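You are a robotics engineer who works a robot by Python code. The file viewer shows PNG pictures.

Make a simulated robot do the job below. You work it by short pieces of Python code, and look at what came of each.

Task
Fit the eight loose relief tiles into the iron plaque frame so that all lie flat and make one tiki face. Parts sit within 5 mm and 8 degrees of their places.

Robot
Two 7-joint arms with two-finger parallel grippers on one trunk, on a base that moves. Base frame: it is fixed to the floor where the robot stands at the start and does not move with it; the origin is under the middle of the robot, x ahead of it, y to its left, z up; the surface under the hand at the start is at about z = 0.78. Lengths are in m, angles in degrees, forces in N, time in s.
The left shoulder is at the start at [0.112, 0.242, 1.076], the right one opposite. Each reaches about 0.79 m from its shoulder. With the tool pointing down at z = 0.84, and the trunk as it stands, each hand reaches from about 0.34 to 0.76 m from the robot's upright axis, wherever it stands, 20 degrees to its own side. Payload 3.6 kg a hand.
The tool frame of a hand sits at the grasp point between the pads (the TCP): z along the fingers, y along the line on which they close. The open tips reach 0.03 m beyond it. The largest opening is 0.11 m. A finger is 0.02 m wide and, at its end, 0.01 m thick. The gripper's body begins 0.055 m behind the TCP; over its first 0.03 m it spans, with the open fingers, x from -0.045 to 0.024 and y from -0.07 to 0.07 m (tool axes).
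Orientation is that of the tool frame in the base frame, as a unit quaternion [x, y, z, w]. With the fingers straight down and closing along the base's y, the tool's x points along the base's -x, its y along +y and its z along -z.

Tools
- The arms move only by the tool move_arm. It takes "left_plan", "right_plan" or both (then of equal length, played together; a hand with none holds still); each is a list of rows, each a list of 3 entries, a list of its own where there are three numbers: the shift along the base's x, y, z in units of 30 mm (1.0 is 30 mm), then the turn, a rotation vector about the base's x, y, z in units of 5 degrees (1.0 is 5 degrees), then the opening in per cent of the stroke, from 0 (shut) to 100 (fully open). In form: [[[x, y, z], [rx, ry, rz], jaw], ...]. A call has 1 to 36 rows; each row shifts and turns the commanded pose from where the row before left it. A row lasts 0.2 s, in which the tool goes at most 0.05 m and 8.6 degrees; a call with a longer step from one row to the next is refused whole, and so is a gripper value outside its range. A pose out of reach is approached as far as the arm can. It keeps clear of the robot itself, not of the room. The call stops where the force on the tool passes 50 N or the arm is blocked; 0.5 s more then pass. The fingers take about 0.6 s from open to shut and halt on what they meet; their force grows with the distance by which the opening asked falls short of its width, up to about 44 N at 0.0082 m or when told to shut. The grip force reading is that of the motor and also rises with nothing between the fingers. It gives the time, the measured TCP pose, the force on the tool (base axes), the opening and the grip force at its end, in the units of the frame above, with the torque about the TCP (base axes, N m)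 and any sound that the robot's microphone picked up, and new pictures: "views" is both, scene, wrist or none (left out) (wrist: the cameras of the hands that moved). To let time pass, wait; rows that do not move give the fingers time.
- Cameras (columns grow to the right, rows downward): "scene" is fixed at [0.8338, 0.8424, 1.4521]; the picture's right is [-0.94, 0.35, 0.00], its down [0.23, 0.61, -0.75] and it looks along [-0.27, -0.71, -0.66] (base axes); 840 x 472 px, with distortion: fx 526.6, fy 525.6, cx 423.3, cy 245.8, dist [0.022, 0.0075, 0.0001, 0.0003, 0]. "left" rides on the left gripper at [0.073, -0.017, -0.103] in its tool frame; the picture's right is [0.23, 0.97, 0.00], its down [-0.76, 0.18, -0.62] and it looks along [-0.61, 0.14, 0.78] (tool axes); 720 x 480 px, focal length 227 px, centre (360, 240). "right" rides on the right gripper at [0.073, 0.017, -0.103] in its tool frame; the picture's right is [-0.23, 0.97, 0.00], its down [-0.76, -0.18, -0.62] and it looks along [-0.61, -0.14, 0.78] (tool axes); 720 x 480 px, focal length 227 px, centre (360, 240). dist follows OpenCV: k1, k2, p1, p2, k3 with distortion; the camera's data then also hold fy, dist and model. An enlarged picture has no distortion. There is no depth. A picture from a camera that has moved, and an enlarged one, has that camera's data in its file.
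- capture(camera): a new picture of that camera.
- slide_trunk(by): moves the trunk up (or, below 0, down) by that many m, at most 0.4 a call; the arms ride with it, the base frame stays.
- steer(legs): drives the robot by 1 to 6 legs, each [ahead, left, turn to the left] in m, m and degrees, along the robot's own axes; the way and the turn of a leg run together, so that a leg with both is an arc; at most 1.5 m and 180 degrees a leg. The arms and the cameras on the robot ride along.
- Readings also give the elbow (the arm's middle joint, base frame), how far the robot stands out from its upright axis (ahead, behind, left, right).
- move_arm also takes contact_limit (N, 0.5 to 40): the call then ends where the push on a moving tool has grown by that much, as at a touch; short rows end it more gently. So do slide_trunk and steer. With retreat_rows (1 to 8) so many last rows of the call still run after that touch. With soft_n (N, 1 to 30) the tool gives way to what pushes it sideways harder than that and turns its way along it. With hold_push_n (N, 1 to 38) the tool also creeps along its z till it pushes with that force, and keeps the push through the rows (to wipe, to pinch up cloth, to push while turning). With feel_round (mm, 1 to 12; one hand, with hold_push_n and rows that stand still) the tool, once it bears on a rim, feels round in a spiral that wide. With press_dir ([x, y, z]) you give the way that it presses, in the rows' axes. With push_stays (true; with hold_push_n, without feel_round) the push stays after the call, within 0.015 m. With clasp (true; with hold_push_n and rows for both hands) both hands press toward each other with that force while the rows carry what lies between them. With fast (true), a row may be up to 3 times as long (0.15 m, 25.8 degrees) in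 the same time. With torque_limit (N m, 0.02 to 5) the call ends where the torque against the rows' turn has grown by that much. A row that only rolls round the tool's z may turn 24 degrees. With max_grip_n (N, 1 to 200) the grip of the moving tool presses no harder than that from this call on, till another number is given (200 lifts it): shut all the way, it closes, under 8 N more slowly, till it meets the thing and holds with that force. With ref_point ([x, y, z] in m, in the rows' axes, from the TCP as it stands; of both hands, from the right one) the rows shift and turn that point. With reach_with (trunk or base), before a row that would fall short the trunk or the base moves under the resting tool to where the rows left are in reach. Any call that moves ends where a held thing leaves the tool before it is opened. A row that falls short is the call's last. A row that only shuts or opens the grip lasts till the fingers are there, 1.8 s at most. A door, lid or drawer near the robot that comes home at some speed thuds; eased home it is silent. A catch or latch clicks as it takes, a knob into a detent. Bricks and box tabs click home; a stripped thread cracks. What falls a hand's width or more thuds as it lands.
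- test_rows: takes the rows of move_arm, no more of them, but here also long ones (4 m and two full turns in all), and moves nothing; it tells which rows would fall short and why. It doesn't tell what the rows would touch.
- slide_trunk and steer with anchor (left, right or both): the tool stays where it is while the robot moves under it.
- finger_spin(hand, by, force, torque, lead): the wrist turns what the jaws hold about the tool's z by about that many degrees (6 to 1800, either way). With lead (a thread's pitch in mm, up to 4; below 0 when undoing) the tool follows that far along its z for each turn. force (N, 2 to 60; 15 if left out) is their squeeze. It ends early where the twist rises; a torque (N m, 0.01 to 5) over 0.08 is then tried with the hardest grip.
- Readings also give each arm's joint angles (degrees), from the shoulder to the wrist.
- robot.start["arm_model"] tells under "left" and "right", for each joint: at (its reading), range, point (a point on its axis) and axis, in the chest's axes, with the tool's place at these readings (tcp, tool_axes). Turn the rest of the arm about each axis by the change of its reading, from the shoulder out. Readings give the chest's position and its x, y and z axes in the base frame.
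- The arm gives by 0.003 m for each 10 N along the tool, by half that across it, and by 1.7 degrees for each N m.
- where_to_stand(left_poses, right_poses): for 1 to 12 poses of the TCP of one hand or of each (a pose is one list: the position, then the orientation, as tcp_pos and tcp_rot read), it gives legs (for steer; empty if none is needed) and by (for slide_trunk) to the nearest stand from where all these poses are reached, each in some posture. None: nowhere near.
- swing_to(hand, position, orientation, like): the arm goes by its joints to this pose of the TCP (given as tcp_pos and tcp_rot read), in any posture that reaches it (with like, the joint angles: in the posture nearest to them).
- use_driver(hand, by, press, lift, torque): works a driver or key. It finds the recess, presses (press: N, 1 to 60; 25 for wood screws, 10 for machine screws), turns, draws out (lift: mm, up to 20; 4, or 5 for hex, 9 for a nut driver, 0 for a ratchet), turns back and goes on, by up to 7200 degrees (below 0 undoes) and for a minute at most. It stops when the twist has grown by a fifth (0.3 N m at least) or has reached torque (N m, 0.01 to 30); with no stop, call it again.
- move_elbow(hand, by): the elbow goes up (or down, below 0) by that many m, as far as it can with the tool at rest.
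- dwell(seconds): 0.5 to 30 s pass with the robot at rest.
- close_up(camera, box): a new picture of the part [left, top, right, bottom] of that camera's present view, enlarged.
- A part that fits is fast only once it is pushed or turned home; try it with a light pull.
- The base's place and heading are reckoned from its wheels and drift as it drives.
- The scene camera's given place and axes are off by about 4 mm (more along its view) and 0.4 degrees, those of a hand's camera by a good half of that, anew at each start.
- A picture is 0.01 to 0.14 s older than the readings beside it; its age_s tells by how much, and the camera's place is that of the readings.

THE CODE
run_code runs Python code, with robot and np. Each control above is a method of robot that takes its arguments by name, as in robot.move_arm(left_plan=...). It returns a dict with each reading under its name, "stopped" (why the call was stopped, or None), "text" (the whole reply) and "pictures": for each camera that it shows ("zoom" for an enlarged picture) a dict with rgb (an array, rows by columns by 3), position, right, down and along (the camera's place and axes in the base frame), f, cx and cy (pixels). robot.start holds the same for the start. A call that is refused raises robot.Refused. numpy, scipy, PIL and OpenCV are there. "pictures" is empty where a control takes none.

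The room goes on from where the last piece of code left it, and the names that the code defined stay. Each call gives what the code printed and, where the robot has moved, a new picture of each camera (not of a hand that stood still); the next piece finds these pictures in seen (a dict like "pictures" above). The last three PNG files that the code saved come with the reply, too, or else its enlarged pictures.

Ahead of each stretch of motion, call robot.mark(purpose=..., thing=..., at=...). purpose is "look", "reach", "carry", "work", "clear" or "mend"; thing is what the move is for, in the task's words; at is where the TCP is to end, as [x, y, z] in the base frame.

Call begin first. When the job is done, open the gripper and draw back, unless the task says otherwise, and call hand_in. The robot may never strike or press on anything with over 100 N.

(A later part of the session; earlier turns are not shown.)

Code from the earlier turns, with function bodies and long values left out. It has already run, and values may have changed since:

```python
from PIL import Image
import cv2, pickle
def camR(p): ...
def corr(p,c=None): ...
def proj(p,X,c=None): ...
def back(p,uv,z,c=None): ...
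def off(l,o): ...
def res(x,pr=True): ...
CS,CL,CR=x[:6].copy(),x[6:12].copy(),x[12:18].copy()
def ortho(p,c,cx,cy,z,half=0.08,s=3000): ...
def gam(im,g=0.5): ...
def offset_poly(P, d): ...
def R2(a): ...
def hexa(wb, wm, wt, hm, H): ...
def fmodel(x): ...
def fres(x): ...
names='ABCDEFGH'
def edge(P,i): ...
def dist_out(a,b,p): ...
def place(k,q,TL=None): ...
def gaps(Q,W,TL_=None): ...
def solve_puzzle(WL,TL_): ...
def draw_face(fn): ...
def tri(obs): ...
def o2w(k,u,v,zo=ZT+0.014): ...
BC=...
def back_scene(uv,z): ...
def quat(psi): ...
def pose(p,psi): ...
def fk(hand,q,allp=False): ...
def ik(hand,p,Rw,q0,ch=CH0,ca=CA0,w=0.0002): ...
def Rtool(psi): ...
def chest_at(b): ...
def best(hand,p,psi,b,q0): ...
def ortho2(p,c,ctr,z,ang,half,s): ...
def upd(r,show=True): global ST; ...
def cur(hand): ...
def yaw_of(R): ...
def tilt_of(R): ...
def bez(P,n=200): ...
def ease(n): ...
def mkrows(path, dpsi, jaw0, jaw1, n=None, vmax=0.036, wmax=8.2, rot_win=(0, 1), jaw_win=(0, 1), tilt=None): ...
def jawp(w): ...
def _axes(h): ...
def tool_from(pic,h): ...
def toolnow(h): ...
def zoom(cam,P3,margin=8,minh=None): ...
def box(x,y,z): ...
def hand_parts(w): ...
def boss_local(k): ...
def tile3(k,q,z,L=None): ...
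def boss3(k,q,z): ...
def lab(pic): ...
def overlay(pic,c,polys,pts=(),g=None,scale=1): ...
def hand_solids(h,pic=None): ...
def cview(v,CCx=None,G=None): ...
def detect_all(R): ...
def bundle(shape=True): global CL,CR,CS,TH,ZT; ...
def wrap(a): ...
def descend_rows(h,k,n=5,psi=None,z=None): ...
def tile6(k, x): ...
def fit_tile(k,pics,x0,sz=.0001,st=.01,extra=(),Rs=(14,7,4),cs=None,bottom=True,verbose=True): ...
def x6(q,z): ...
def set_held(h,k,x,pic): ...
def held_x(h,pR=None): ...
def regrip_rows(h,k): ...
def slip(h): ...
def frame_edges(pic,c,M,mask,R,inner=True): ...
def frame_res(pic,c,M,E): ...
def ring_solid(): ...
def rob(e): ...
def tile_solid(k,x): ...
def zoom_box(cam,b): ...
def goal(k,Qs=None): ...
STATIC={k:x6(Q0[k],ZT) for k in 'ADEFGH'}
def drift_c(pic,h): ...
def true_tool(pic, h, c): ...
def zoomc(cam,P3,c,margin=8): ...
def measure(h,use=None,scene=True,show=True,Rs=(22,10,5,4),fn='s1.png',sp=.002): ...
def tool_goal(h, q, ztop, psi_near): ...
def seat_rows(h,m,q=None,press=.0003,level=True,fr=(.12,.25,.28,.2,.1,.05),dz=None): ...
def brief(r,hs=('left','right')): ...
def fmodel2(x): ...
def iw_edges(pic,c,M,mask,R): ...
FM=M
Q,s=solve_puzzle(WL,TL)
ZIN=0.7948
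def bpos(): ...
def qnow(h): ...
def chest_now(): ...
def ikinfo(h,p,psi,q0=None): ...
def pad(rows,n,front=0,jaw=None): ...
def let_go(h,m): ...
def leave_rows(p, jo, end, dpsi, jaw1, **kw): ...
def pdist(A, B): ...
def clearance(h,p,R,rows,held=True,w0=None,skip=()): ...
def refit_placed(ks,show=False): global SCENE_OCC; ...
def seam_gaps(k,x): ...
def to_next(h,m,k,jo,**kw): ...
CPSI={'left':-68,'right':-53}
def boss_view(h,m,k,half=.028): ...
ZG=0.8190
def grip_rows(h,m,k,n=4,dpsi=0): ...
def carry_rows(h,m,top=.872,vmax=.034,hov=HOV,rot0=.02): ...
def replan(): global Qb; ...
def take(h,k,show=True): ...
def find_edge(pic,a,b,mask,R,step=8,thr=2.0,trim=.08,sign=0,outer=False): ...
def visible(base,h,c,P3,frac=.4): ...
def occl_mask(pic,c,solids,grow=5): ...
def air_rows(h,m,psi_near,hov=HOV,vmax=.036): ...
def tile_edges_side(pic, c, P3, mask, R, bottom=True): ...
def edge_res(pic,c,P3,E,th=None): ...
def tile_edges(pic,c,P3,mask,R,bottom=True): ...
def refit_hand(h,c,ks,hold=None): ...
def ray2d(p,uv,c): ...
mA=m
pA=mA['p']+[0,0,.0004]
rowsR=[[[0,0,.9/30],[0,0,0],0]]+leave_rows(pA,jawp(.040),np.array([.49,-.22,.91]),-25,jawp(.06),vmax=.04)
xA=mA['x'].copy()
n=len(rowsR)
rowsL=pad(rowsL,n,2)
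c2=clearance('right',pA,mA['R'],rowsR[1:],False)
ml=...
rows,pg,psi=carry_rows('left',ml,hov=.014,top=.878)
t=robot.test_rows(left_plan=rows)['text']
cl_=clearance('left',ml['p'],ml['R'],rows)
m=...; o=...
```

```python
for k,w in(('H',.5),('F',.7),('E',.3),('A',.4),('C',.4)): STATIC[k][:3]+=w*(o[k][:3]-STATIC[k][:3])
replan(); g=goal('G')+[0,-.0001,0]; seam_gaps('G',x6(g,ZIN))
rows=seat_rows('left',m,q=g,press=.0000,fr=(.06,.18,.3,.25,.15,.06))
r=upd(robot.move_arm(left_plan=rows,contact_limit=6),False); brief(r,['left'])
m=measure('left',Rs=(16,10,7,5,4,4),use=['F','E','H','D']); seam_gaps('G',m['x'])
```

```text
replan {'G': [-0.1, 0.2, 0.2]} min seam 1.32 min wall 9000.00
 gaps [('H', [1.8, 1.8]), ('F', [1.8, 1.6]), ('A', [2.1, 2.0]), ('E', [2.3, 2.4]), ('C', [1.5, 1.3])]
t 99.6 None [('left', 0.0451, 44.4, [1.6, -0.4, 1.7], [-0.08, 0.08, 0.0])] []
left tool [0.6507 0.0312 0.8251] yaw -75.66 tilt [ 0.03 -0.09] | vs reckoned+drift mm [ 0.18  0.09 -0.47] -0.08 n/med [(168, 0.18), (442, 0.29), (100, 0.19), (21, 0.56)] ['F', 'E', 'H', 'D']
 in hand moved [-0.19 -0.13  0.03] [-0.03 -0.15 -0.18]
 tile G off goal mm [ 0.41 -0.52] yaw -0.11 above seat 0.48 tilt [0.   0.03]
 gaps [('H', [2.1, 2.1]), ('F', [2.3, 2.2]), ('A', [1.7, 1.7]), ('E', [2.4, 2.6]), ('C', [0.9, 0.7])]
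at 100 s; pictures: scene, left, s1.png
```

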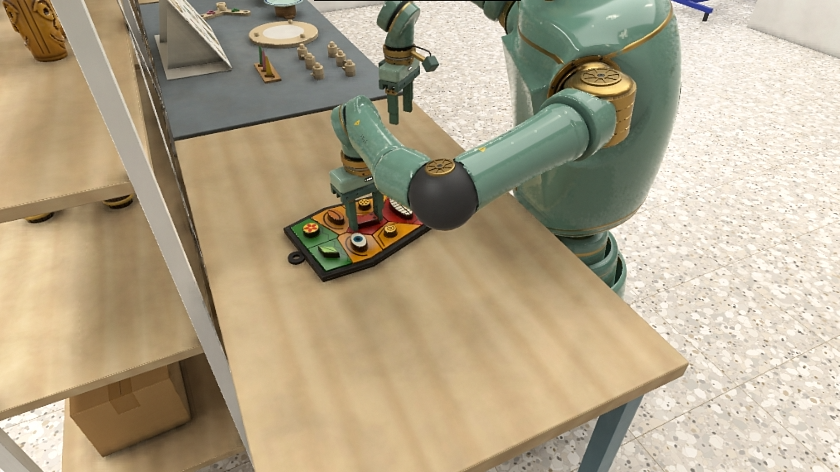

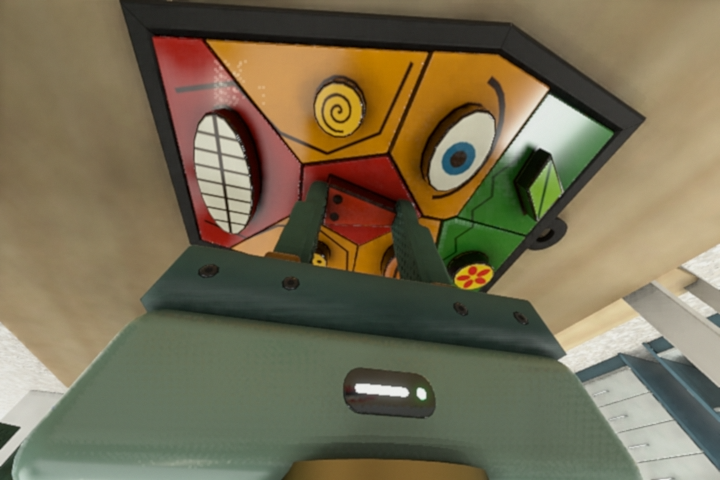

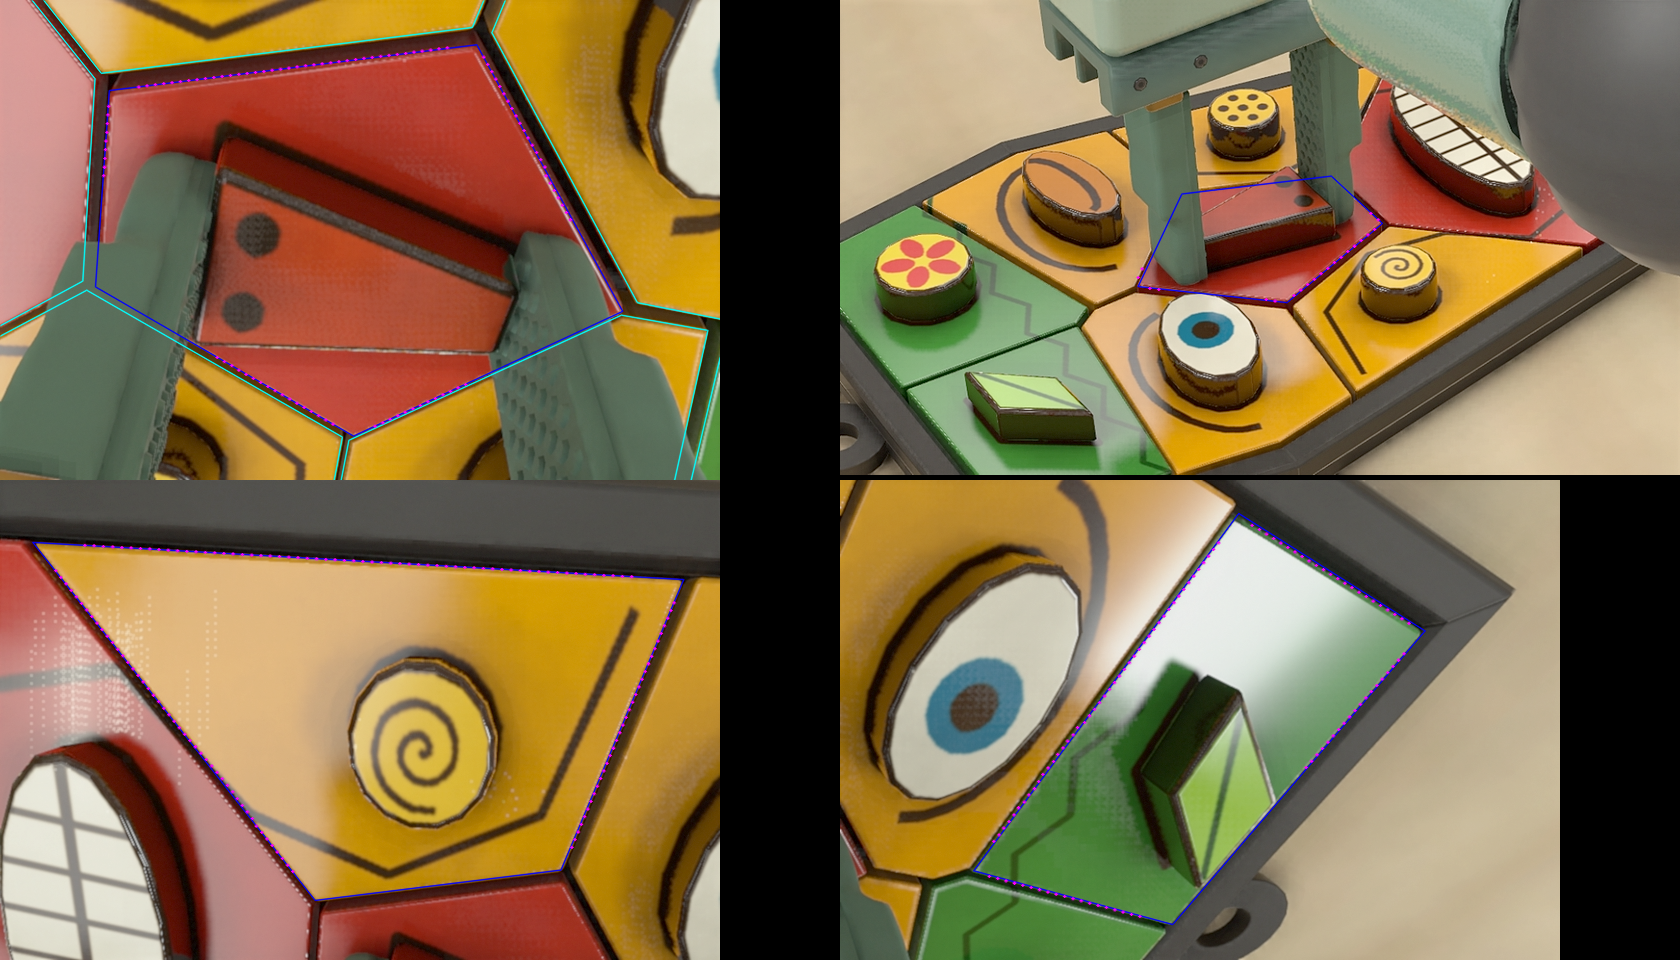

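```python
pG=m['p']+[0,0,.0003]; end=np.array([.545,.37,.92])
rows=[[[0,0,.6/30],[0,0,0],0]]+leave_rows(pG,jawp(.061),end,0,jawp(.08),vmax=.042)
let_go('left',m); t=robot.test_rows(left_plan=rows)['text']; c1=clearance('left',pG,m['R'],rows[1:],False); print(len(rows),t,c1)
if t.startswith('every') and c1[0]>.003:
    robot.mark(purpose='clear',thing='tiki plaque',at=end.tolist())
    r=upd(robot.move_arm(left_plan=rows),False); brief(r)
    Qb={k:v.copy() for k,v in Q.items()}
    refit_placed(names)
    zf=robot.close_up(camera='scene',box=[278,183,444,288])['pictures']['zoom']; zf['cam']='scene'
    Image.fromarray(cv2.resize(gam(zf['rgb'],.75),None,fx=2,fy=2,interpolation=cv2.INTER_CUBIC)).save('s1.png')
    Image.fromarray(overlay(zf,CS,[(tile3(k,goal(k),ZIN),(0,0,255)) for k in names]+[(FM['to'],(255,255,0))],g=.75,scale=2)).save('s2.png')
```

```text
15 every row is in reach (0.0063, ('Gboss', 'row', 0, 'part', 1))
t 103.4 None [('left', 0.0802, 0.0, [0.6, 0.2, 0.3], [0.0, -0.02, -0.05]), ('right', 0.0599, 0.0, [-0.4, 0.1, 0.9], [-0.01, 0.04, 0.0])] []
A scene fit: off goal [-0.28 -0.  ] 0.18 was [-0.48  0.17] 0.06
B scene fit: off goal [ 0.2  -0.11] 0.08 was [ 0.2  -0.11] 0.08
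C scene fit: off goal [-0.51 -0.16] 0.23 was [-1.   -0.31] 0.10
D scene fit: off goal [-0.59 -0.17] 0.52 was [-0.61 -0.34] 0.55
E scene fit: off goal [-0.07  1.14] 0.37 was [-0.2   0.46] 0.55
F scene fit: off goal [-0.35  0.17] -0.00 was [-0.45 -0.41] -0.07
G scene fit: off goal [ 0.92 -0.56] -0.74 was [ 0.28 -0.3 ] 0.13
H scene fit: off goal [0.26 0.84] 0.21 was [0.03 0.13] 0.15
at 103 s; pictures: scene, left, s1.png, s2.png
```

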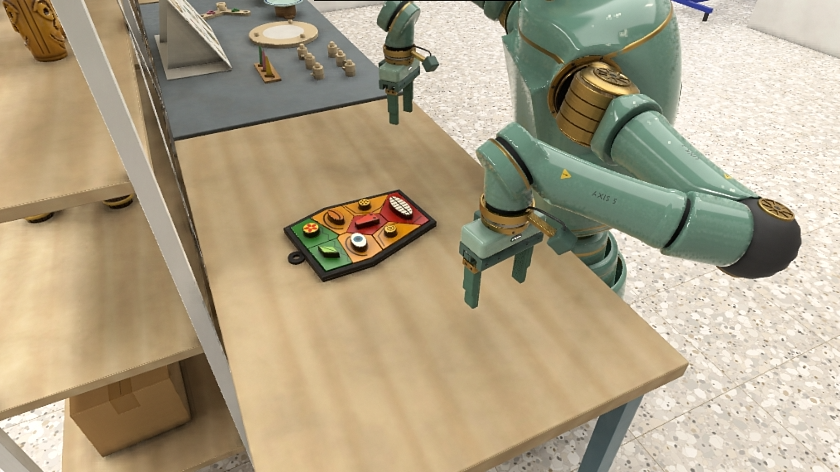

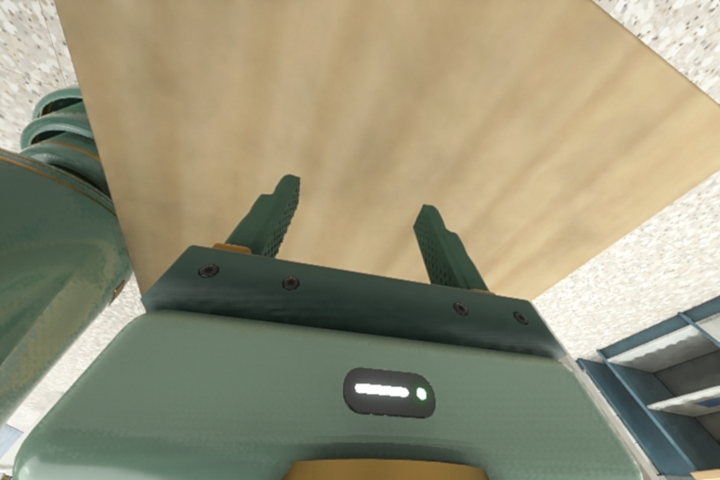

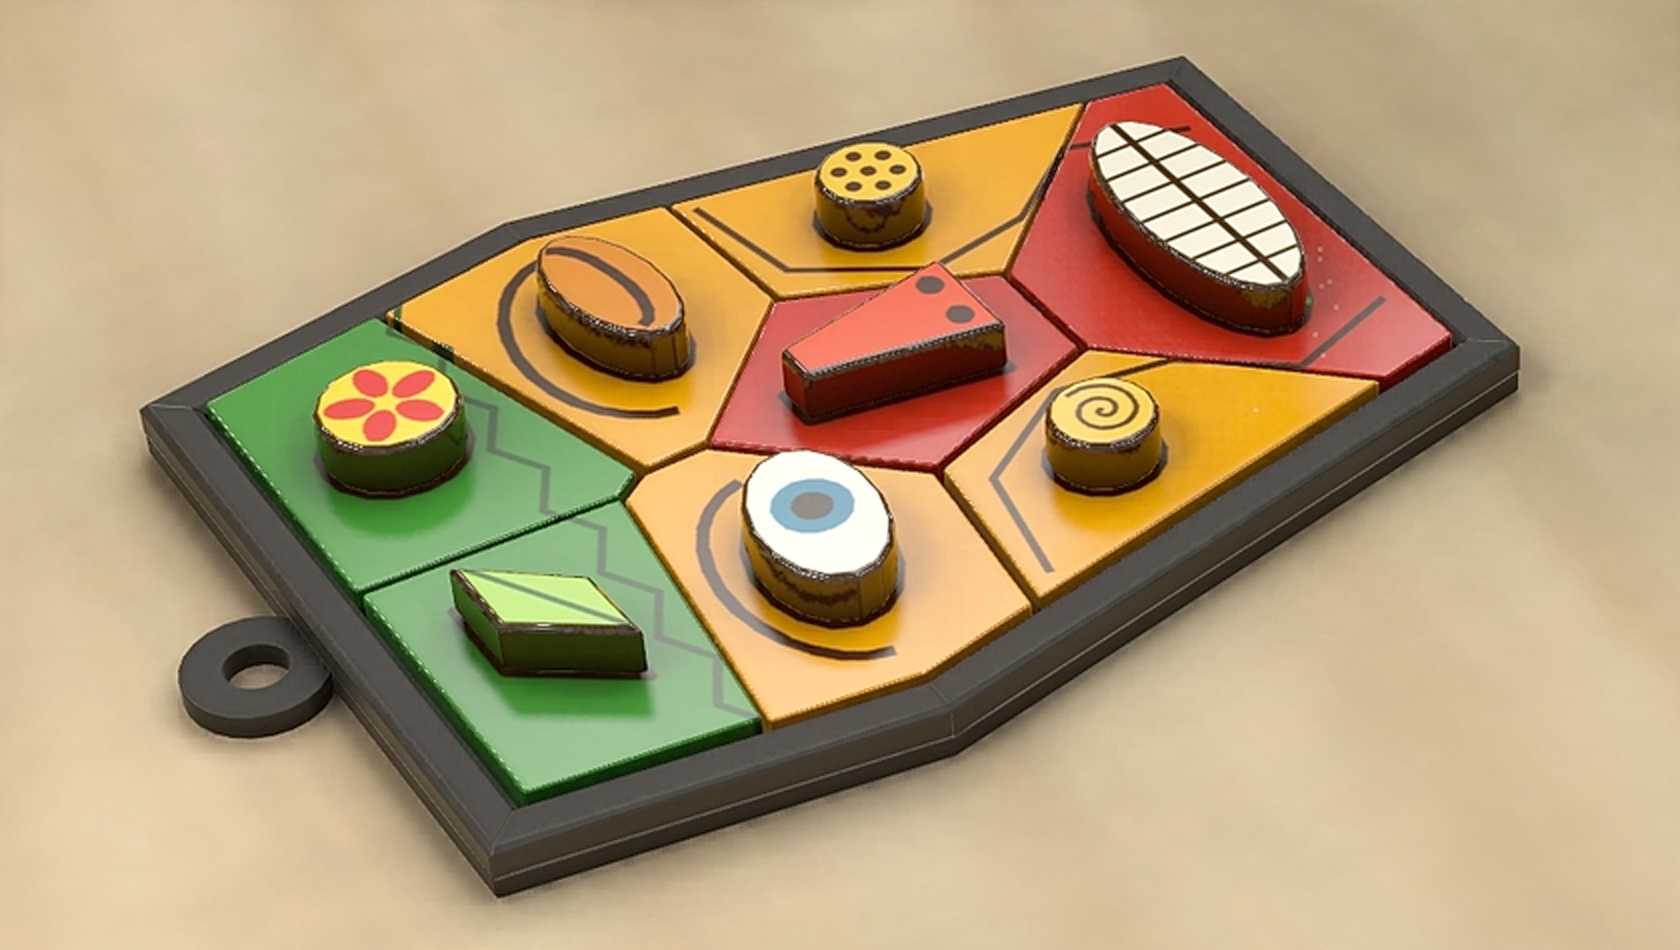

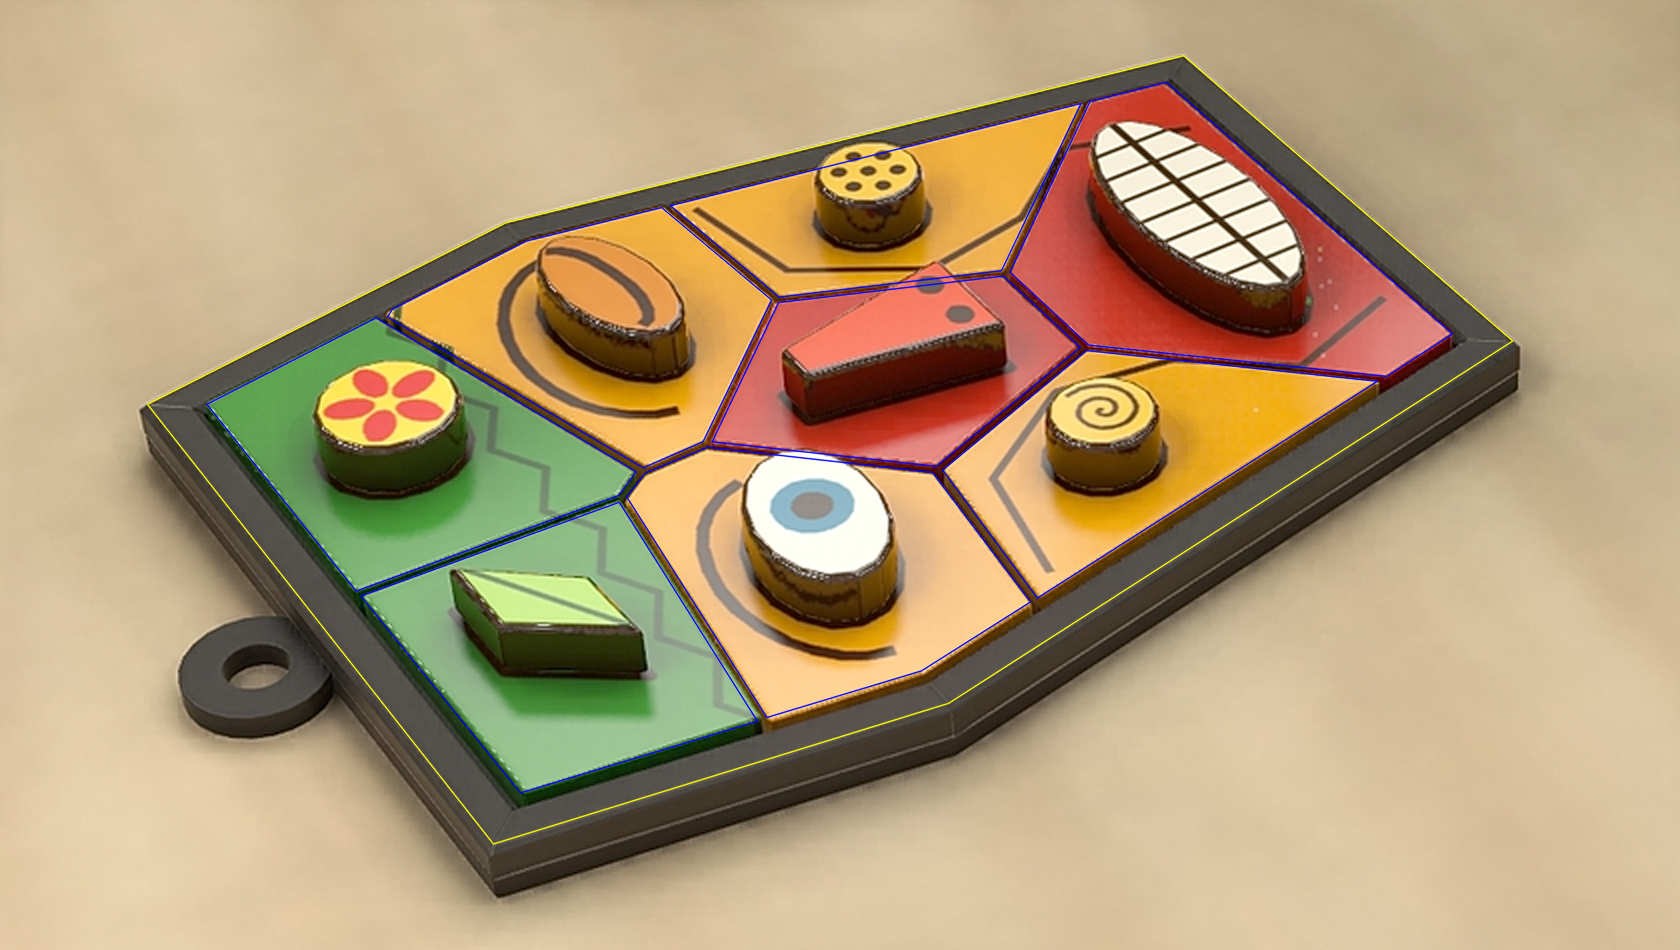

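Request:
hand_in()

```text
Handed in.
```

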